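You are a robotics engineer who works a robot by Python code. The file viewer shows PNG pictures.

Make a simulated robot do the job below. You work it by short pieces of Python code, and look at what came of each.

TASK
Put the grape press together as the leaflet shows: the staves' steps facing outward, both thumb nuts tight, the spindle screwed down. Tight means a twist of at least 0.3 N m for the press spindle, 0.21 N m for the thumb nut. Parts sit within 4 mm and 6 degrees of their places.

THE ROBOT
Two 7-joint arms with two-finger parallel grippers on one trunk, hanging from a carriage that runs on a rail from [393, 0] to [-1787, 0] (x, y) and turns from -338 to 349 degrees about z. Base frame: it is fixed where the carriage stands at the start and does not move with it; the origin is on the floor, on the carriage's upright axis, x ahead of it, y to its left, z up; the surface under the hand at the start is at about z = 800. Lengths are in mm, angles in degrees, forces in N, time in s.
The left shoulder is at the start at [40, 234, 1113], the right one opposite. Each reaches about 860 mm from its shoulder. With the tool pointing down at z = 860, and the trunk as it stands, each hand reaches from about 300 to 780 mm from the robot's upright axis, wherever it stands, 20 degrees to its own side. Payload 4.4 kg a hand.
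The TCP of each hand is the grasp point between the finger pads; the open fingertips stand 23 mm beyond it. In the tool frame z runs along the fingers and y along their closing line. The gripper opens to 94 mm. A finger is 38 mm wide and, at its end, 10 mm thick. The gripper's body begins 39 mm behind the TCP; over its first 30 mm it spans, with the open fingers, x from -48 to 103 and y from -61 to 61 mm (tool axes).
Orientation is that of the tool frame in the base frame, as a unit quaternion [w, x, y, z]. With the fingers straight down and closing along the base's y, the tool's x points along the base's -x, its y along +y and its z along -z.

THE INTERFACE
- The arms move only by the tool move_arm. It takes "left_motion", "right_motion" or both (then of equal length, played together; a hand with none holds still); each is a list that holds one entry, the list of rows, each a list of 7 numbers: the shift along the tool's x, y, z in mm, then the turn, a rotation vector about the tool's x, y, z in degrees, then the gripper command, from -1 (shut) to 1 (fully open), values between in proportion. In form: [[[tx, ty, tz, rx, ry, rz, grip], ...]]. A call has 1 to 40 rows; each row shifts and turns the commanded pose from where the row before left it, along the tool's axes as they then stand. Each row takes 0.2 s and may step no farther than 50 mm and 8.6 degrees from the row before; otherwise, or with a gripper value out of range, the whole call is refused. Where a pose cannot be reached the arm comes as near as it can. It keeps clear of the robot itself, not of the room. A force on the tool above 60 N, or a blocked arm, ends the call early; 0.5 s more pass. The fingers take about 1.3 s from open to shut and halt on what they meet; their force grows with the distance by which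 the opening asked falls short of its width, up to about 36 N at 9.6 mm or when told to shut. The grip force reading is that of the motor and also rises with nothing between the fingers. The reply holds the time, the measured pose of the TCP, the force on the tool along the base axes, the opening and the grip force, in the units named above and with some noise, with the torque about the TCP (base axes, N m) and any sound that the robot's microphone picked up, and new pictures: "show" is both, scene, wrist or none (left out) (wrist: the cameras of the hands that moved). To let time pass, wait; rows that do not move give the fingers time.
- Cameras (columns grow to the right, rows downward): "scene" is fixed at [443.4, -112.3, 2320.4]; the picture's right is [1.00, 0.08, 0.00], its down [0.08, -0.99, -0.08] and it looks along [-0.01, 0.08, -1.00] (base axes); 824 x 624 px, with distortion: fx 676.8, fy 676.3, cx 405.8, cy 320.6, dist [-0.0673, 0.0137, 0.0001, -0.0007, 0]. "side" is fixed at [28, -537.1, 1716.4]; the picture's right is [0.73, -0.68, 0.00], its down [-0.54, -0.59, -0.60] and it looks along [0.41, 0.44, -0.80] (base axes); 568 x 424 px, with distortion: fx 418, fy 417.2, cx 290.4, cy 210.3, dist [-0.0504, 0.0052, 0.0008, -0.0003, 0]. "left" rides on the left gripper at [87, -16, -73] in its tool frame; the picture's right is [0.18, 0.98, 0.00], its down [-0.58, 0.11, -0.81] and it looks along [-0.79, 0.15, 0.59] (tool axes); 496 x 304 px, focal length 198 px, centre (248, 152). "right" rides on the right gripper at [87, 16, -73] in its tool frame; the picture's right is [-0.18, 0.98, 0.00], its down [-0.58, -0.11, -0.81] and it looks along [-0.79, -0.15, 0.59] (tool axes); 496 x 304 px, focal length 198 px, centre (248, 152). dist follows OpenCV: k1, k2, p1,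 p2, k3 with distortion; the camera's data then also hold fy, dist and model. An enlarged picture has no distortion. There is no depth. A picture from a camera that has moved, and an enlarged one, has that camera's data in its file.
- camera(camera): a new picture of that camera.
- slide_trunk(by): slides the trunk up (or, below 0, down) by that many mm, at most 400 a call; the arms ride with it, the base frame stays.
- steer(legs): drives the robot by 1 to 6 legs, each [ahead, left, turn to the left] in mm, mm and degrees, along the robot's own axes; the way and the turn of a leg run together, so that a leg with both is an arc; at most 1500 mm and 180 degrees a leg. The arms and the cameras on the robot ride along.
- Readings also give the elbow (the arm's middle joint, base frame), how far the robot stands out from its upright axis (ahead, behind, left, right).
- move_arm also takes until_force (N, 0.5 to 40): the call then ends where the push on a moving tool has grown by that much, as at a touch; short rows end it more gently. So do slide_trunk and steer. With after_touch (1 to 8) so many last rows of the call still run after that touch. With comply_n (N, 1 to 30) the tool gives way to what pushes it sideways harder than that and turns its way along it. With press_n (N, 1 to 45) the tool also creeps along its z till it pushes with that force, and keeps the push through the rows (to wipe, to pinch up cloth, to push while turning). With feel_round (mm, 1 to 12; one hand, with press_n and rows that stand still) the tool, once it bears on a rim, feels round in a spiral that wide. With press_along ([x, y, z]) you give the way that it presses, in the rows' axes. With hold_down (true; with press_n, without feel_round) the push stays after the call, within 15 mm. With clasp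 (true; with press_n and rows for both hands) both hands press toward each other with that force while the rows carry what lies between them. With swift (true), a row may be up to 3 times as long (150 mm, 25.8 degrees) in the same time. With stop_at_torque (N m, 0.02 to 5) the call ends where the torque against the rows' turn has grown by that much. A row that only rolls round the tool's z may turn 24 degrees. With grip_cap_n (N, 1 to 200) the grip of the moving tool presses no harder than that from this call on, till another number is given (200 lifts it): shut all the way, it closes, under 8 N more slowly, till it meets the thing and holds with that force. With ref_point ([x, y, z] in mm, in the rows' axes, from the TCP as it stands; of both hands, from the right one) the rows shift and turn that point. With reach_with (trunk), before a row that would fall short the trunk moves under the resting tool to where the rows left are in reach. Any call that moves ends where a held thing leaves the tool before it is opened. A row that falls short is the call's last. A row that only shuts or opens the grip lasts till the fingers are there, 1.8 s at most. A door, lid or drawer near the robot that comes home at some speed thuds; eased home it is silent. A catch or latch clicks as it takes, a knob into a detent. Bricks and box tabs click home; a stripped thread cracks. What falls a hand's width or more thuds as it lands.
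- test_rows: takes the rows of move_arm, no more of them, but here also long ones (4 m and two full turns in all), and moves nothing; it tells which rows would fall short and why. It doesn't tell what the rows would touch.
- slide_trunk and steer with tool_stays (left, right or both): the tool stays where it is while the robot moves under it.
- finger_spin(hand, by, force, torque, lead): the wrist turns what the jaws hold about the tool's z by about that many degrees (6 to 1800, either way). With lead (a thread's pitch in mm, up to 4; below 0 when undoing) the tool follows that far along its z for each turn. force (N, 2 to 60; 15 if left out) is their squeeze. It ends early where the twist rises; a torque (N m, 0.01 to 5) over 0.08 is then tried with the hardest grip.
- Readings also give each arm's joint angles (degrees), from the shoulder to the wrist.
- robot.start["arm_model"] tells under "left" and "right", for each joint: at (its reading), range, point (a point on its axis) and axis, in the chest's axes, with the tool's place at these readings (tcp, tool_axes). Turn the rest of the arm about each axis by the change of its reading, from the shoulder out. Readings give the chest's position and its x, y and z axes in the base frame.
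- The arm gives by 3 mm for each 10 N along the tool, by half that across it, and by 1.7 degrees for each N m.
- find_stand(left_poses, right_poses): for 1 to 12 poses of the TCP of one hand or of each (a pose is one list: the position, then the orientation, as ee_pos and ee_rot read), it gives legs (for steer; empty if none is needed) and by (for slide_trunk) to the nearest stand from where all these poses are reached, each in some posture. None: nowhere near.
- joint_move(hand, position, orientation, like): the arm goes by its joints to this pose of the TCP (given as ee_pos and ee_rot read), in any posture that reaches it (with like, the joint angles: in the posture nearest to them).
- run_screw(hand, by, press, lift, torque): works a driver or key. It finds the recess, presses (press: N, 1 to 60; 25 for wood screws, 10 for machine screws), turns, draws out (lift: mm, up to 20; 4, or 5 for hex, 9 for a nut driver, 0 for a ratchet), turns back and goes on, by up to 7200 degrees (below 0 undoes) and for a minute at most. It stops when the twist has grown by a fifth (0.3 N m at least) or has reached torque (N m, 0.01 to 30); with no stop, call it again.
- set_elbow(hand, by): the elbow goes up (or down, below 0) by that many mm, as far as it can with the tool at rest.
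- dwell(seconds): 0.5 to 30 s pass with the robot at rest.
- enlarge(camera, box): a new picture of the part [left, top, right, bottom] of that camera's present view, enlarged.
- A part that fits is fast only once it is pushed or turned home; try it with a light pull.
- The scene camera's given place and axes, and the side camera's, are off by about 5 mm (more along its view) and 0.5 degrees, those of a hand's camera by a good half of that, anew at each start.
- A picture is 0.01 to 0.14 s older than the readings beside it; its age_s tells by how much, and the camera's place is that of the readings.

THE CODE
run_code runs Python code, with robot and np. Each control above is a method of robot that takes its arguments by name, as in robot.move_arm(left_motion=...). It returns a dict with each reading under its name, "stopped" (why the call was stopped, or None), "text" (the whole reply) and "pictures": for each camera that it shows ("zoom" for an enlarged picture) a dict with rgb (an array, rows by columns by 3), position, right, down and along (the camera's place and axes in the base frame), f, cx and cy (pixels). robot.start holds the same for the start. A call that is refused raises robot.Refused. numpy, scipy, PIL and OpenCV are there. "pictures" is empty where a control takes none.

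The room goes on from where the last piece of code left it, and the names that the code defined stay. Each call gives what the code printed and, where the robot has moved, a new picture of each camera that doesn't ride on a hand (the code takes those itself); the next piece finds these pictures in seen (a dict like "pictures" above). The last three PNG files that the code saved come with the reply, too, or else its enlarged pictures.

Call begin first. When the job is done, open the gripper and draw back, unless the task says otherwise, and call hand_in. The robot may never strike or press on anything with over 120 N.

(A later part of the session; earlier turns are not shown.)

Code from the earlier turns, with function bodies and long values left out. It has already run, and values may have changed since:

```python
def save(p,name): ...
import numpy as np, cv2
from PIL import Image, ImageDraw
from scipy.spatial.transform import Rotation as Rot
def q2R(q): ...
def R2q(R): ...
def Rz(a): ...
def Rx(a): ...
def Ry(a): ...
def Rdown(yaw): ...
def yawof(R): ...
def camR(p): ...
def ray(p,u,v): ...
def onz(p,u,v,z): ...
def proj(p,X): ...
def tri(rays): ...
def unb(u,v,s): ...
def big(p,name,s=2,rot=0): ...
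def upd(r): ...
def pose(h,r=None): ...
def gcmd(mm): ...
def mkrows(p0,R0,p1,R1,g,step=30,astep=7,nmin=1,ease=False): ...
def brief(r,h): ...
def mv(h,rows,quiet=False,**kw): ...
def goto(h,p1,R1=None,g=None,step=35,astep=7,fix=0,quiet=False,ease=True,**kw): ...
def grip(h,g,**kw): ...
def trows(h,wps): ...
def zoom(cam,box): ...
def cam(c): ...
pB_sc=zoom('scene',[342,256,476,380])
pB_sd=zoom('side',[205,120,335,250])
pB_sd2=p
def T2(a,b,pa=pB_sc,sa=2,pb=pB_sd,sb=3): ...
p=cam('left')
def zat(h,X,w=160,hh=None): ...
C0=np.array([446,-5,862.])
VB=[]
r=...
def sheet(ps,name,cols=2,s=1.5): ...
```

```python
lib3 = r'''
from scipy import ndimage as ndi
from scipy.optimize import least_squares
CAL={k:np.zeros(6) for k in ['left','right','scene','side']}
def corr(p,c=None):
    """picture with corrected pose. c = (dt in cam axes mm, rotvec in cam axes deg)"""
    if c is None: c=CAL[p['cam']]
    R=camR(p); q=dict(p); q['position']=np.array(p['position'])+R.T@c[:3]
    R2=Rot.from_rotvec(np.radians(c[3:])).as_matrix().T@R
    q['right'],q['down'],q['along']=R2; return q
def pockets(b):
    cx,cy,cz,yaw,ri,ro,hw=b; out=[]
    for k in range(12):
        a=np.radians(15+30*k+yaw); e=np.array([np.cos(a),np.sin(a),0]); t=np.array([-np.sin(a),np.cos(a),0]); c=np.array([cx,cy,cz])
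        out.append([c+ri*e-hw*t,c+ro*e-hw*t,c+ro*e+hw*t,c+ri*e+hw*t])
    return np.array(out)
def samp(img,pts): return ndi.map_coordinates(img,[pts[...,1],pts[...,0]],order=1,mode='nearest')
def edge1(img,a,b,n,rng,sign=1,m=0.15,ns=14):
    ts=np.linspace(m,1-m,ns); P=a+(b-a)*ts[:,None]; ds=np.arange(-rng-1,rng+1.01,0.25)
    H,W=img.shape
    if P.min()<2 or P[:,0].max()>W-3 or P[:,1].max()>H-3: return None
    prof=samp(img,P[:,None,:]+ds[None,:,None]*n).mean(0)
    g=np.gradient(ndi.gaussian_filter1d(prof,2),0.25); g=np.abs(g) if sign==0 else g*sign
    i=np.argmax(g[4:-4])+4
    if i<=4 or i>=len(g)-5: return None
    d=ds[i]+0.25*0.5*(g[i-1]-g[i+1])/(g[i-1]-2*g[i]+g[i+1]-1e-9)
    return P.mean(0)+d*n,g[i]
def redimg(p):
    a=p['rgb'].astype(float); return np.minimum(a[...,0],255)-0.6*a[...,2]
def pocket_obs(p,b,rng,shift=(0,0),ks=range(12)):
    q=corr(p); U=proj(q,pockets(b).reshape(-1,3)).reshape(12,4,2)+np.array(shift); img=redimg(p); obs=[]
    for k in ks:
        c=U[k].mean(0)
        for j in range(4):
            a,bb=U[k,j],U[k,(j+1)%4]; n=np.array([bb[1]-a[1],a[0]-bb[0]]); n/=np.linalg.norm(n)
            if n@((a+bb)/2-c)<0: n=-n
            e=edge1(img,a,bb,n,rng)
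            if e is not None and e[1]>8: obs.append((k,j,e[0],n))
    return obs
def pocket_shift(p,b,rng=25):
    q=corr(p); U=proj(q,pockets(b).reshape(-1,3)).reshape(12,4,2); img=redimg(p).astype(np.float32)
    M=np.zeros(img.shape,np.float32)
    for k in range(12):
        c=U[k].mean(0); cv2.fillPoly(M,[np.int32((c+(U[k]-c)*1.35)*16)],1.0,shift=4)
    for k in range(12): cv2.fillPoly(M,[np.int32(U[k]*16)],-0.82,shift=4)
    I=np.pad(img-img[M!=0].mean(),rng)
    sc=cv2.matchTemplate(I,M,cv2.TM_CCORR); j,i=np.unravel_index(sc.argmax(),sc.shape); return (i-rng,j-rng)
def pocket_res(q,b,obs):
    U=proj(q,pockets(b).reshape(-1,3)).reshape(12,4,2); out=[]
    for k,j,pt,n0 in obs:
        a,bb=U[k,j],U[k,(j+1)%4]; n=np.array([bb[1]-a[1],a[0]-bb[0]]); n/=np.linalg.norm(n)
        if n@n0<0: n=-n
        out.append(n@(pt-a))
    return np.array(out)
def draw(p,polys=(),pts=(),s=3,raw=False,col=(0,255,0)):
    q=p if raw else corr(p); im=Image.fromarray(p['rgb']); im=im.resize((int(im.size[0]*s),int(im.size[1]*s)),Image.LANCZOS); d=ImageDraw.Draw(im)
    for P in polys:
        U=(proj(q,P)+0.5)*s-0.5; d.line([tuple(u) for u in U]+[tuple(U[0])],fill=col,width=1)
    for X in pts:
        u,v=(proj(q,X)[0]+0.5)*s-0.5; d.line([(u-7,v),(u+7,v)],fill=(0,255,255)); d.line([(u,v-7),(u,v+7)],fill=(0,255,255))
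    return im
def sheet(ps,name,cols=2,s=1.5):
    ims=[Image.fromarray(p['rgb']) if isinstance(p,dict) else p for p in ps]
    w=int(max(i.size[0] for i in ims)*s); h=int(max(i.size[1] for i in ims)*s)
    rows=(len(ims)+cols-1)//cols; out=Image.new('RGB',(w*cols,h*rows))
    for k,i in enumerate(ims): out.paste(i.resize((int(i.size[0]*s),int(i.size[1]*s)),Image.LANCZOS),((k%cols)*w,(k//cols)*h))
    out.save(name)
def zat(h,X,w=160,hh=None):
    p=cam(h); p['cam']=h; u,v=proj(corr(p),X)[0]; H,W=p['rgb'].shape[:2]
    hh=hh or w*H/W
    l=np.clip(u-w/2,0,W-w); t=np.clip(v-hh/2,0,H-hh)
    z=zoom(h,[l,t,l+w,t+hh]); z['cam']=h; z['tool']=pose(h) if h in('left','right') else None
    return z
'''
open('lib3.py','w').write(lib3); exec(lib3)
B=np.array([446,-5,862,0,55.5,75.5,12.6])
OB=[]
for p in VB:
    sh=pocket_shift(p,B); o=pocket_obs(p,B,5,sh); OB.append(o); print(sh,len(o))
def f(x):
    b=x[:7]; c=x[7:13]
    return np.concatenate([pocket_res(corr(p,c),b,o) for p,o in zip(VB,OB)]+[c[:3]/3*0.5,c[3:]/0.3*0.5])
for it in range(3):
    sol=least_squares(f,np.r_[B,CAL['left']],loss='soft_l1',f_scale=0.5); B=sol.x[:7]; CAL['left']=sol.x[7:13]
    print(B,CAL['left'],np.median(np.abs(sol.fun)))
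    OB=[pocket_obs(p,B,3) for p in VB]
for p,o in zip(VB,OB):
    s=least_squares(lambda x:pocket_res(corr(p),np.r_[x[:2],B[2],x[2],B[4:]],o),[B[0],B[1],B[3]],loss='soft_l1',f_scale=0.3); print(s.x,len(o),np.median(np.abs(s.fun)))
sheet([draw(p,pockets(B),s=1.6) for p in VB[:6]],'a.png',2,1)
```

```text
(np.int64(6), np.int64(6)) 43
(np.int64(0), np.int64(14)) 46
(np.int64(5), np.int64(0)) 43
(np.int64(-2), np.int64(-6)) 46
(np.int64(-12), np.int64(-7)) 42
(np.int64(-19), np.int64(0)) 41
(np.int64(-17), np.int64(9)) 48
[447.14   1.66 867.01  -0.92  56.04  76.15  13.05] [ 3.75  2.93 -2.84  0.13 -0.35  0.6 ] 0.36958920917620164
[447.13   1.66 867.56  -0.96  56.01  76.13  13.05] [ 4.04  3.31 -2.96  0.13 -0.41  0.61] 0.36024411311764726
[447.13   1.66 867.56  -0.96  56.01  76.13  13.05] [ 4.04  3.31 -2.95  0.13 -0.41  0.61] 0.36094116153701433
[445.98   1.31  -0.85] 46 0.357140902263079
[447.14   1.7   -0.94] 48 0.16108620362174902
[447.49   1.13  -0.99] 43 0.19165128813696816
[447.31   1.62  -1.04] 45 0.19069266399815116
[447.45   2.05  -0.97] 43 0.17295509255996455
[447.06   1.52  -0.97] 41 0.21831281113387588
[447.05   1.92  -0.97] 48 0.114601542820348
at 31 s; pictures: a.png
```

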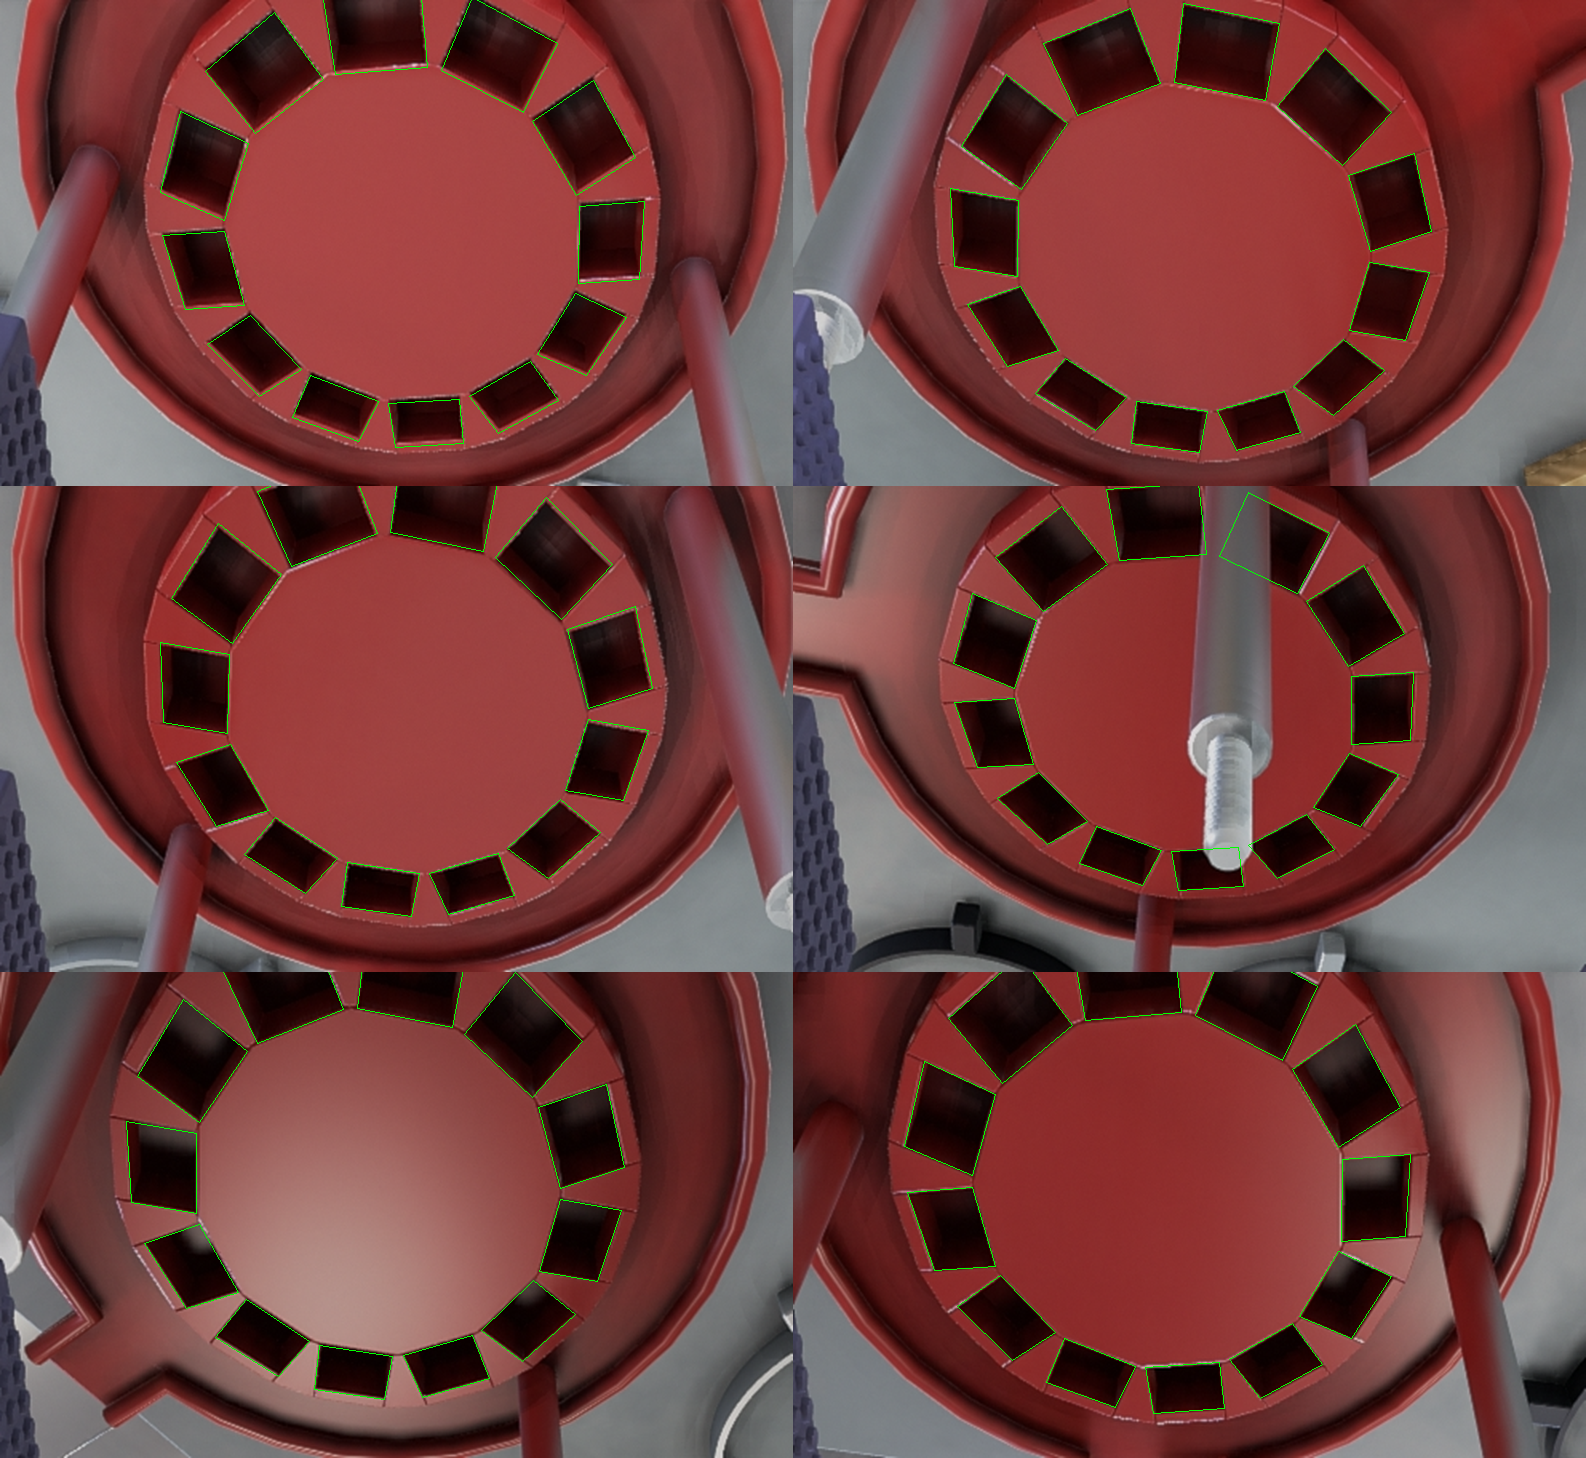

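```python
def settle(t=0.5): return upd(robot.dwell(seconds=t))
for P,yaw,w in [([500,0,1200],-150,150),([446,150,1200],-90,130),([480,280,1100],-90,140),([480,250,1020],-90,170),([400,150,1120],-30,170),([300,60,1100],0,150),([280,-40,1090],0,150),([280,0,1000],0,200),([280,0,1100],0,150),([380,0,1100],0,170)]:
    r=goto('left',P,yaw); settle()
    if r.get('stopped'): break
    VB.append(zat('left',B[:3],w))
sheet(VB[7:],'a.png',3,1.1)
```

```text
t=33.9 left p=[ 500.8    0.7 1200.7] yaw=-150.3 tilt=0.5 F=[0.4, -0.6, -0.5] T=[0.0, -0.03, 0.01] op=94.2 gf=0.0
t=37.0 left p=[ 445.8  149.7 1198.8] yaw=-90.1 tilt=0.3 F=[0.3, 0.0, 0.0] T=[0.02, -0.01, 0.05] op=94.2 gf=0.1
t=39.3 left p=[ 479.6  279.5 1101.8] yaw=-89.7 tilt=0.2 F=[0.2, 0.3, -0.1] T=[0.03, 0.05, 0.0] op=94.2 gf=0.1
t=41.1 left p=[ 478.6  250.4 1019.3] yaw=-90.2 tilt=0.3 F=[-0.3, -0.4, -0.3] T=[-0.01, 0.03, -0.02] op=94.2 gf=0.1
t=44.2 left p=[ 400.8  148.5 1120.1] yaw=-30.1 tilt=0.5 F=[-1.1, 0.5, -0.1] T=[0.01, 0.0, 0.0] op=94.2 gf=0.0
t=46.6 left p=[ 300.    59.1 1099.2] yaw=0.5 tilt=0.4 F=[-0.4, -0.6, -0.4] T=[0.0, 0.01, -0.01] op=94.2 gf=0.1
t=48.5 left p=[ 280.1  -40.7 1090.4] yaw=0.1 tilt=0.1 F=[0.0, 0.5, -0.3] T=[-0.01, -0.02, 0.02] op=94.2 gf=0.1
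t=50.3 left p=[ 280.     3.  1000.2] yaw=-0.2 tilt=0.4 F=[0.7, 0.1, -0.4] T=[-0.04, -0.02, 0.0] op=94.2 gf=0.0
t=52.2 left p=[ 279.3   -1.9 1098.7] yaw=0.2 tilt=0.2 F=[-0.1, 0.4, 0.6] T=[0.0, -0.01, -0.02] op=94.2 gf=0.0
t=54.2 left p=[ 379.7    1.7 1101.2] yaw=0.1 tilt=0.2 F=[-0.2, 0.1, -0.5] T=[-0.01, -0.03, -0.01] op=94.2 gf=0.2
at 55 s; pictures: scene, side, a.png
```

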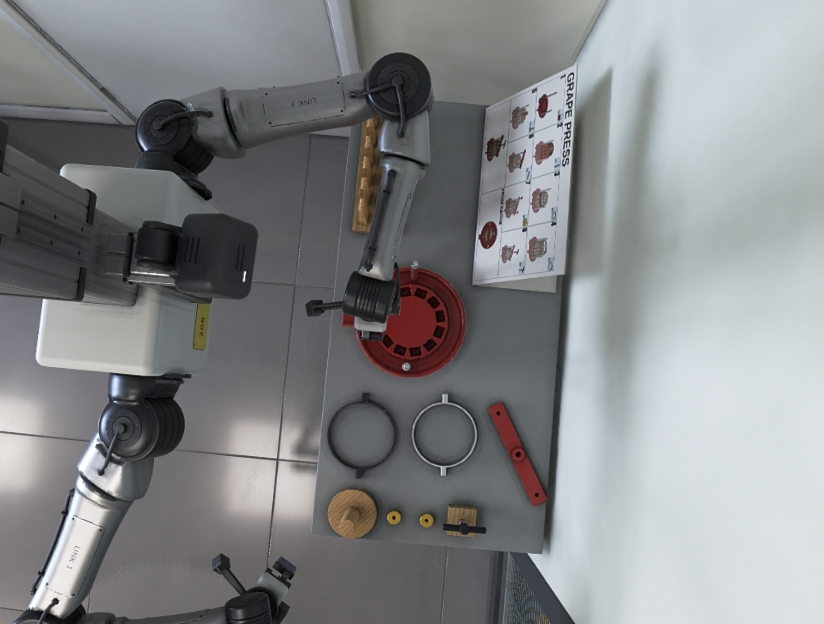

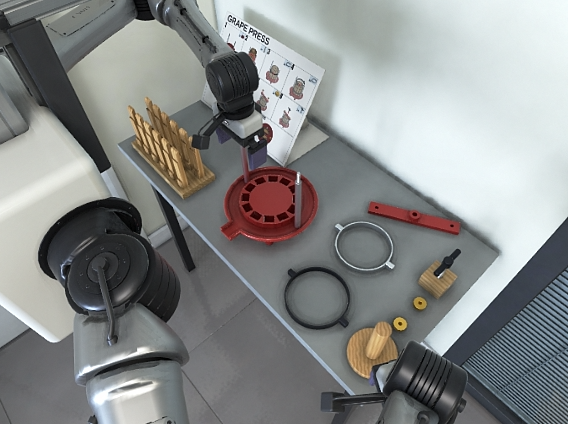

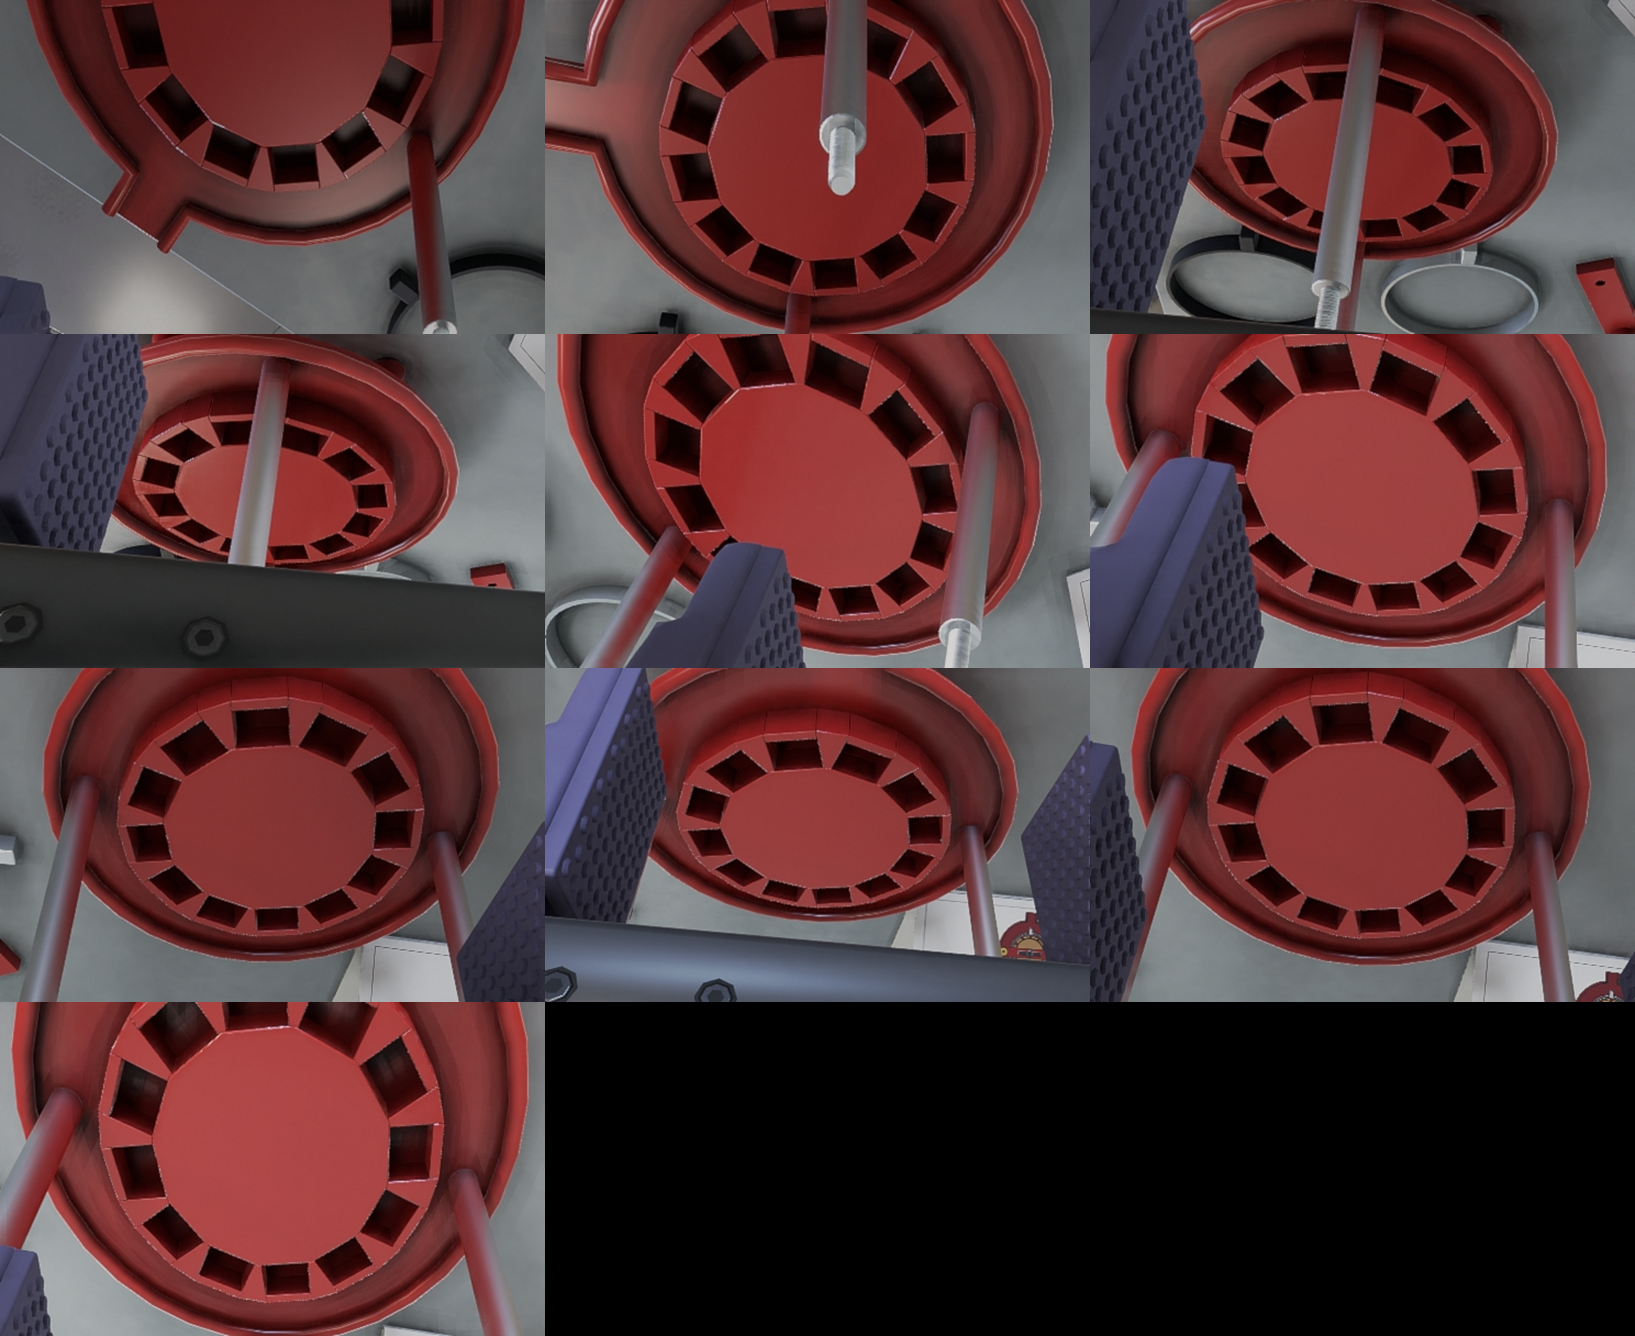

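```python
V=VB[1:]
OB=[]
for p in V:
    sh=pocket_shift(p,B,14); o=pocket_obs(p,B,3,sh); OB.append(o)
def f(x):
    b=x[:7]; c=x[7:13]; pp=x[13:].reshape(-1,3); out=[]
    for p,o,d in zip(V,OB,pp):
        q=corr(p,c); q['position']=q['position']+d; out.append(pocket_res(q,b,o))
    return np.concatenate(out+[c[:3]/3*0.4,c[3:]/0.3*0.4,pp.ravel()/0.4*0.4])
for it in range(2):
    sol=least_squares(f,np.r_[B,CAL['left'],np.zeros(3*len(V))],loss='soft_l1',f_scale=0.5); B=sol.x[:7]; CAL['left']=sol.x[7:13]
    print(B,CAL['left'],np.median(np.abs(sol.fun)))
    OB=[pocket_obs(p,B,2.5,pocket_shift(p,B,5)) for p in V]
for p,o,d in zip(V,OB,sol.x[13:].reshape(-1,3)):
    s=least_squares(lambda x:pocket_res(corr(p),np.r_[x[:2],B[2],x[2],B[4:]],o),[B[0],B[1],B[3]],loss='soft_l1',f_scale=0.3); print(p['tool'][0],round(yawof(p['tool'][1])),s.x,len(o),round(np.median(np.abs(s.fun)),2),d)
```

```text
[447.12   1.5  865.32  -0.14  55.94  75.95  12.98] [ 2.84 -1.1  -1.83 -0.16  0.08 -0.04] 0.14826722896264377
[447.12   1.5  865.33  -0.13  55.94  75.95  12.98] [ 2.82 -1.1  -1.84 -0.16  0.08 -0.04] 0.14944876828576978
[ 374.4  -75.8 1102.1] 45 [446.77   1.47  -0.1 ] 48 0.13 [ 0.4   0.11 -0.16]
[ 375.4   66.2 1099.4] -45 [447.14   1.45  -0.14] 43 0.11 [-0.14  0.14  0.24]
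[ 446.2  124.8 1101.1] -90 [447.66   2.02  -0.19] 45 0.1 [-0.54 -0.64 -0.19]
[ 516.    64.6 1099.2] -135 [447.67   2.35  -0.12] 43 0.19 [-0.4  -0.67  0.36]
[ 536.9   -5.3 1100.8] 180 [447.34   1.68  -0.13] 41 0.3 [-0.74 -0.19 -0.86]
[ 522.1  -81.7 1148.3] 135 [447.02   1.9   -0.14] 48 0.14 [-0.07 -0.24 -0.44]
[ 501.1    0.5 1200.8] -150 [446.26   0.7   -0.19] 25 0.2 [ 0.77  0.71 -0.21]
[ 446.   149.9 1198.7] -90 [447.17   0.51  -0.1 ] 46 0.1 [-0.05  0.9  -0.15]
[ 479.4  279.4 1102. ] -90 [446.93   2.14  -0.14] 44 0.21 [0.23 0.29 0.83]
[ 478.6  250.8 1019.6] -90 [446.77   1.78  -0.09] 43 0.14 [ 0.36 -0.01  0.2 ]
[ 401.   148.7 1119.9] -30 [446.96   0.86  -0.13] 42 0.13 [0.02 0.82 0.36]
[ 300.2   59.3 1099.4] 0 [445.96   2.74  -0.11] 45 0.25 [ 0.36 -1.07  1.12]
[ 280.1  -40.3 1090.3] 0 [446.99   0.95  -0.15] 48 0.19 [-0.06  0.5   0.23]
[ 280.2    2.6 1000.6] 0 [447.65   1.82  -0.2 ] 48 0.21 [ 0.18 -0.33 -0.63]
[ 279.2   -2.  1098.3] 0 [447.18   3.36  -0.22] 48 0.14 [ 0.03 -1.85 -0.11]
[ 379.9    1.5 1101.2] 0 [447.68   1.17  -0.04] 41 0.07 [-0.47  0.33 -0.15]
at 55 s; pictures: none, as the robot has not moved
```

```python
VR=[]
for P,yaw,X,w in [([300,150,1110],45,[353,219,900],200),([230,230,1080],0,[353,230,900],220),([230,430,1080],0,[353,430,900],220),([353,500,1080],-90,[353,430,900],220),([470,470,1080],-135,[353,430,900],220)]:
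    print(trows('left',[(P,yaw)]))
    r=goto('left',P,yaw); settle(); print(r['left_elbow'],r['stands out'])
    if r.get('stopped'): break
    VR.append(zat('left',X,w))
    if len(VR)==2: break
sheet(VR,'a.png',1,2.5)
```

```text
left hand would fall short: row 2 (row 2: joint 4 at its end (1 is at the shoulder); short by 7.0 mm and 2.0 degrees; the last pose is in reach with the trunk moved by -50.0 mm; with reach_with the robot looks for a place from which the rows are in reach)
t=56.9 left p=[ 304.6  143.  1110.7] yaw=43.4 tilt=0.4 F=[0.3, 0.7, -0.4] T=[0.05, 0.03, 0.0] op=94.2 gf=0.1 | left hand out of reach, approached as far as the arm can: row 9 (row 9: joint 4 at its end (1 is at the shoulder); short by 7.0 mm and 2.0 degrees)
[333.2, 466.4, 1314.8] [401.0, 158.0, 537.0, 650.0]
left hand would fall short: row 1, 2 (row 1: joint 4 at its end (1 is at the shoulder); short by 59.0 mm and 21.0 degrees; the last pose is in reach with the trunk moved by 200.0 mm; with reach_with the robot looks for a place from which the rows are in reach)
t=57.9 left p=[ 305.2  144.8 1108.8] yaw=42.6 tilt=0.5 F=[-0.5, 0.3, 0.4] T=[0.0, -0.02, -0.03] op=94.2 gf=0.1 | left hand out of reach, approached as far as the arm can: row 1 (row 1: joint 4 at its end (1 is at the shoulder); short by 5.0 mm and 1.0 degrees)
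[331.6, 466.5, 1314.3] [399.0, 158.0, 538.0, 650.0]
at 58 s; pictures: scene, side, a.png
```

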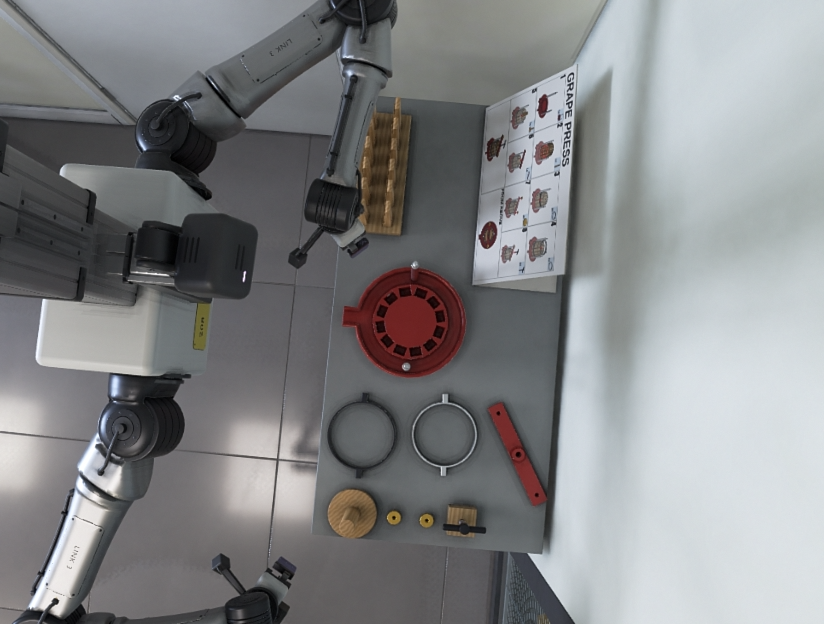

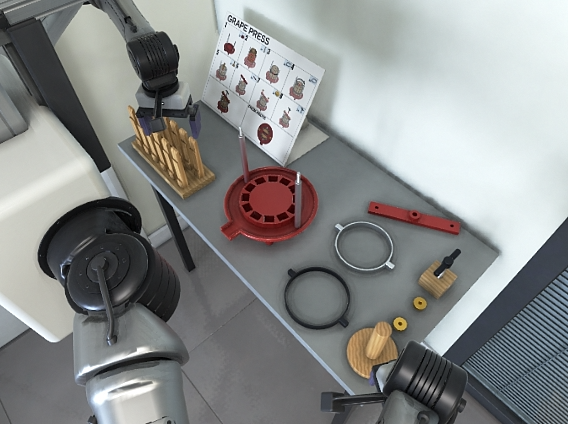

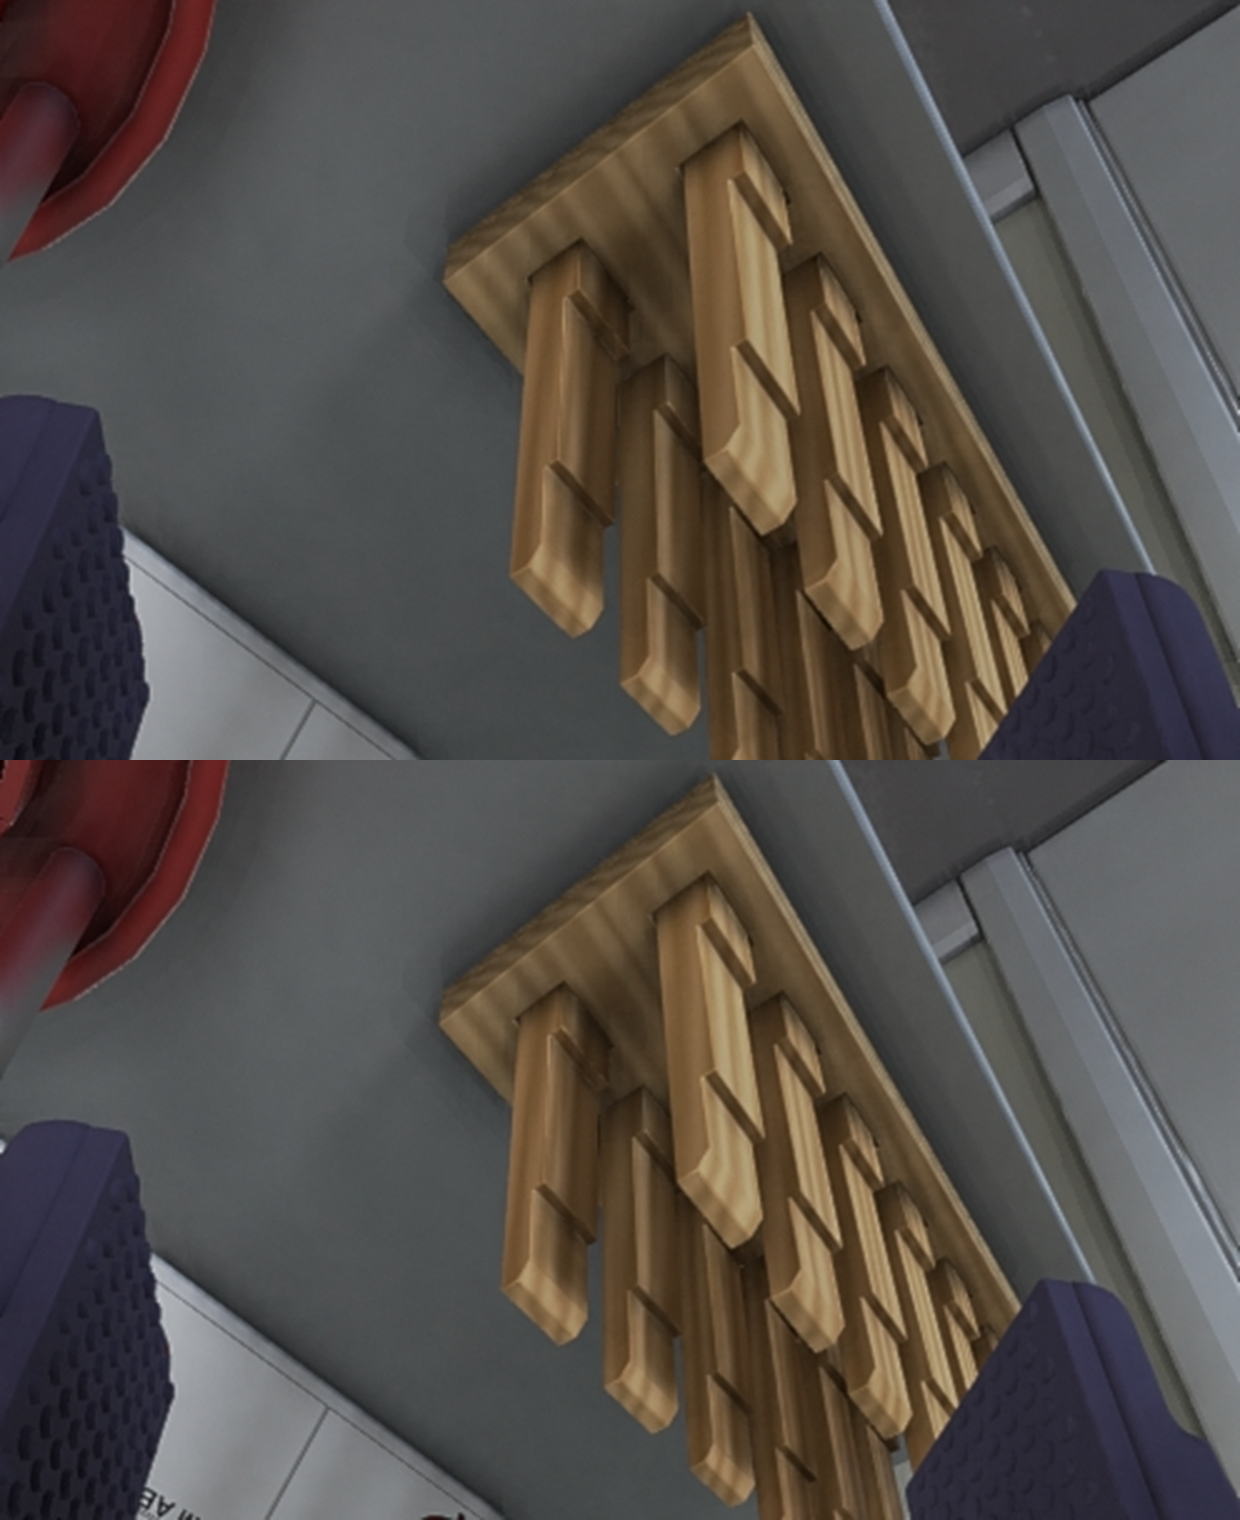

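```python
r=goto('left',[380,160,1110],20)
r=upd(robot.slide_trunk(by=150)); brief(r,'left')
print(trows('left',[([380,250,1130],-45),([353,500,1080],-90),([380,438,970],-90),([380,438,1170],-90),([326,438,1170],-90),([326,219,1170],-90),([326,219,970],-90)]))
r=goto('left',[400,250,1130],-45)
for P,yaw,X,w in [([353,500,1060],-90,[353,430,900],220),([470,470,1080],-135,[353,430,900],220),([470,330,1060],-180,[353,330,900],300)]:
    r=goto('left',P,yaw); settle(); print(r['left_elbow'],r['stands out'])
    if r.get('stopped'): break
    VR.append(zat('left',X,w))
big(VR[2],'a.png',3);big(VR[3],'b.png',3);big(VR[4],'c.png',3)
```

```text
t=60.0 left p=[ 379.7  160.8 1111. ] yaw=20.0 tilt=0.1 F=[-0.6, 0.6, -0.1] T=[0.0, 0.02, -0.02] op=94.2 gf=0.0
t=62.6 left p=[ 379.5  160.  1260.3] yaw=20.1 tilt=0.2 F=[-0.2, 0.4, -0.3] T=[-0.04, 0.0, 0.0] op=94.2 gf=0.0
every row is in reach
t=65.4 left p=[ 399.8  250.3 1130.1] yaw=-45.0 tilt=0.2 F=[0.0, 0.5, 0.2] T=[0.0, -0.01, -0.02] op=94.2 gf=0.1
t=67.8 left p=[ 353.7  499.8 1061. ] yaw=-89.8 tilt=0.1 F=[0.3, -0.7, 0.2] T=[-0.01, 0.0, 0.01] op=94.2 gf=0.1
[94.6, 604.2, 1393.2] [415.0, 158.0, 673.0, 649.0]
t=70.6 left p=[ 467.3  469.8 1080.3] yaw=-135.2 tilt=0.4 F=[-0.7, 0.7, 0.5] T=[0.01, -0.01, 0.01] op=94.2 gf=0.0
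[198.8, 572.1, 1398.7] [543.0, 158.0, 647.0, 650.0]
t=73.3 left p=[ 471.6  329.3 1059.1] yaw=-179.9 tilt=0.4 F=[0.5, 0.7, 0.1] T=[0.01, -0.02, 0.03] op=94.2 gf=0.1
[273.8, 528.1, 1386.8] [588.0, 158.0, 609.0, 650.0]
at 74 s; pictures: scene, side, a.png, b.png, c.png
```

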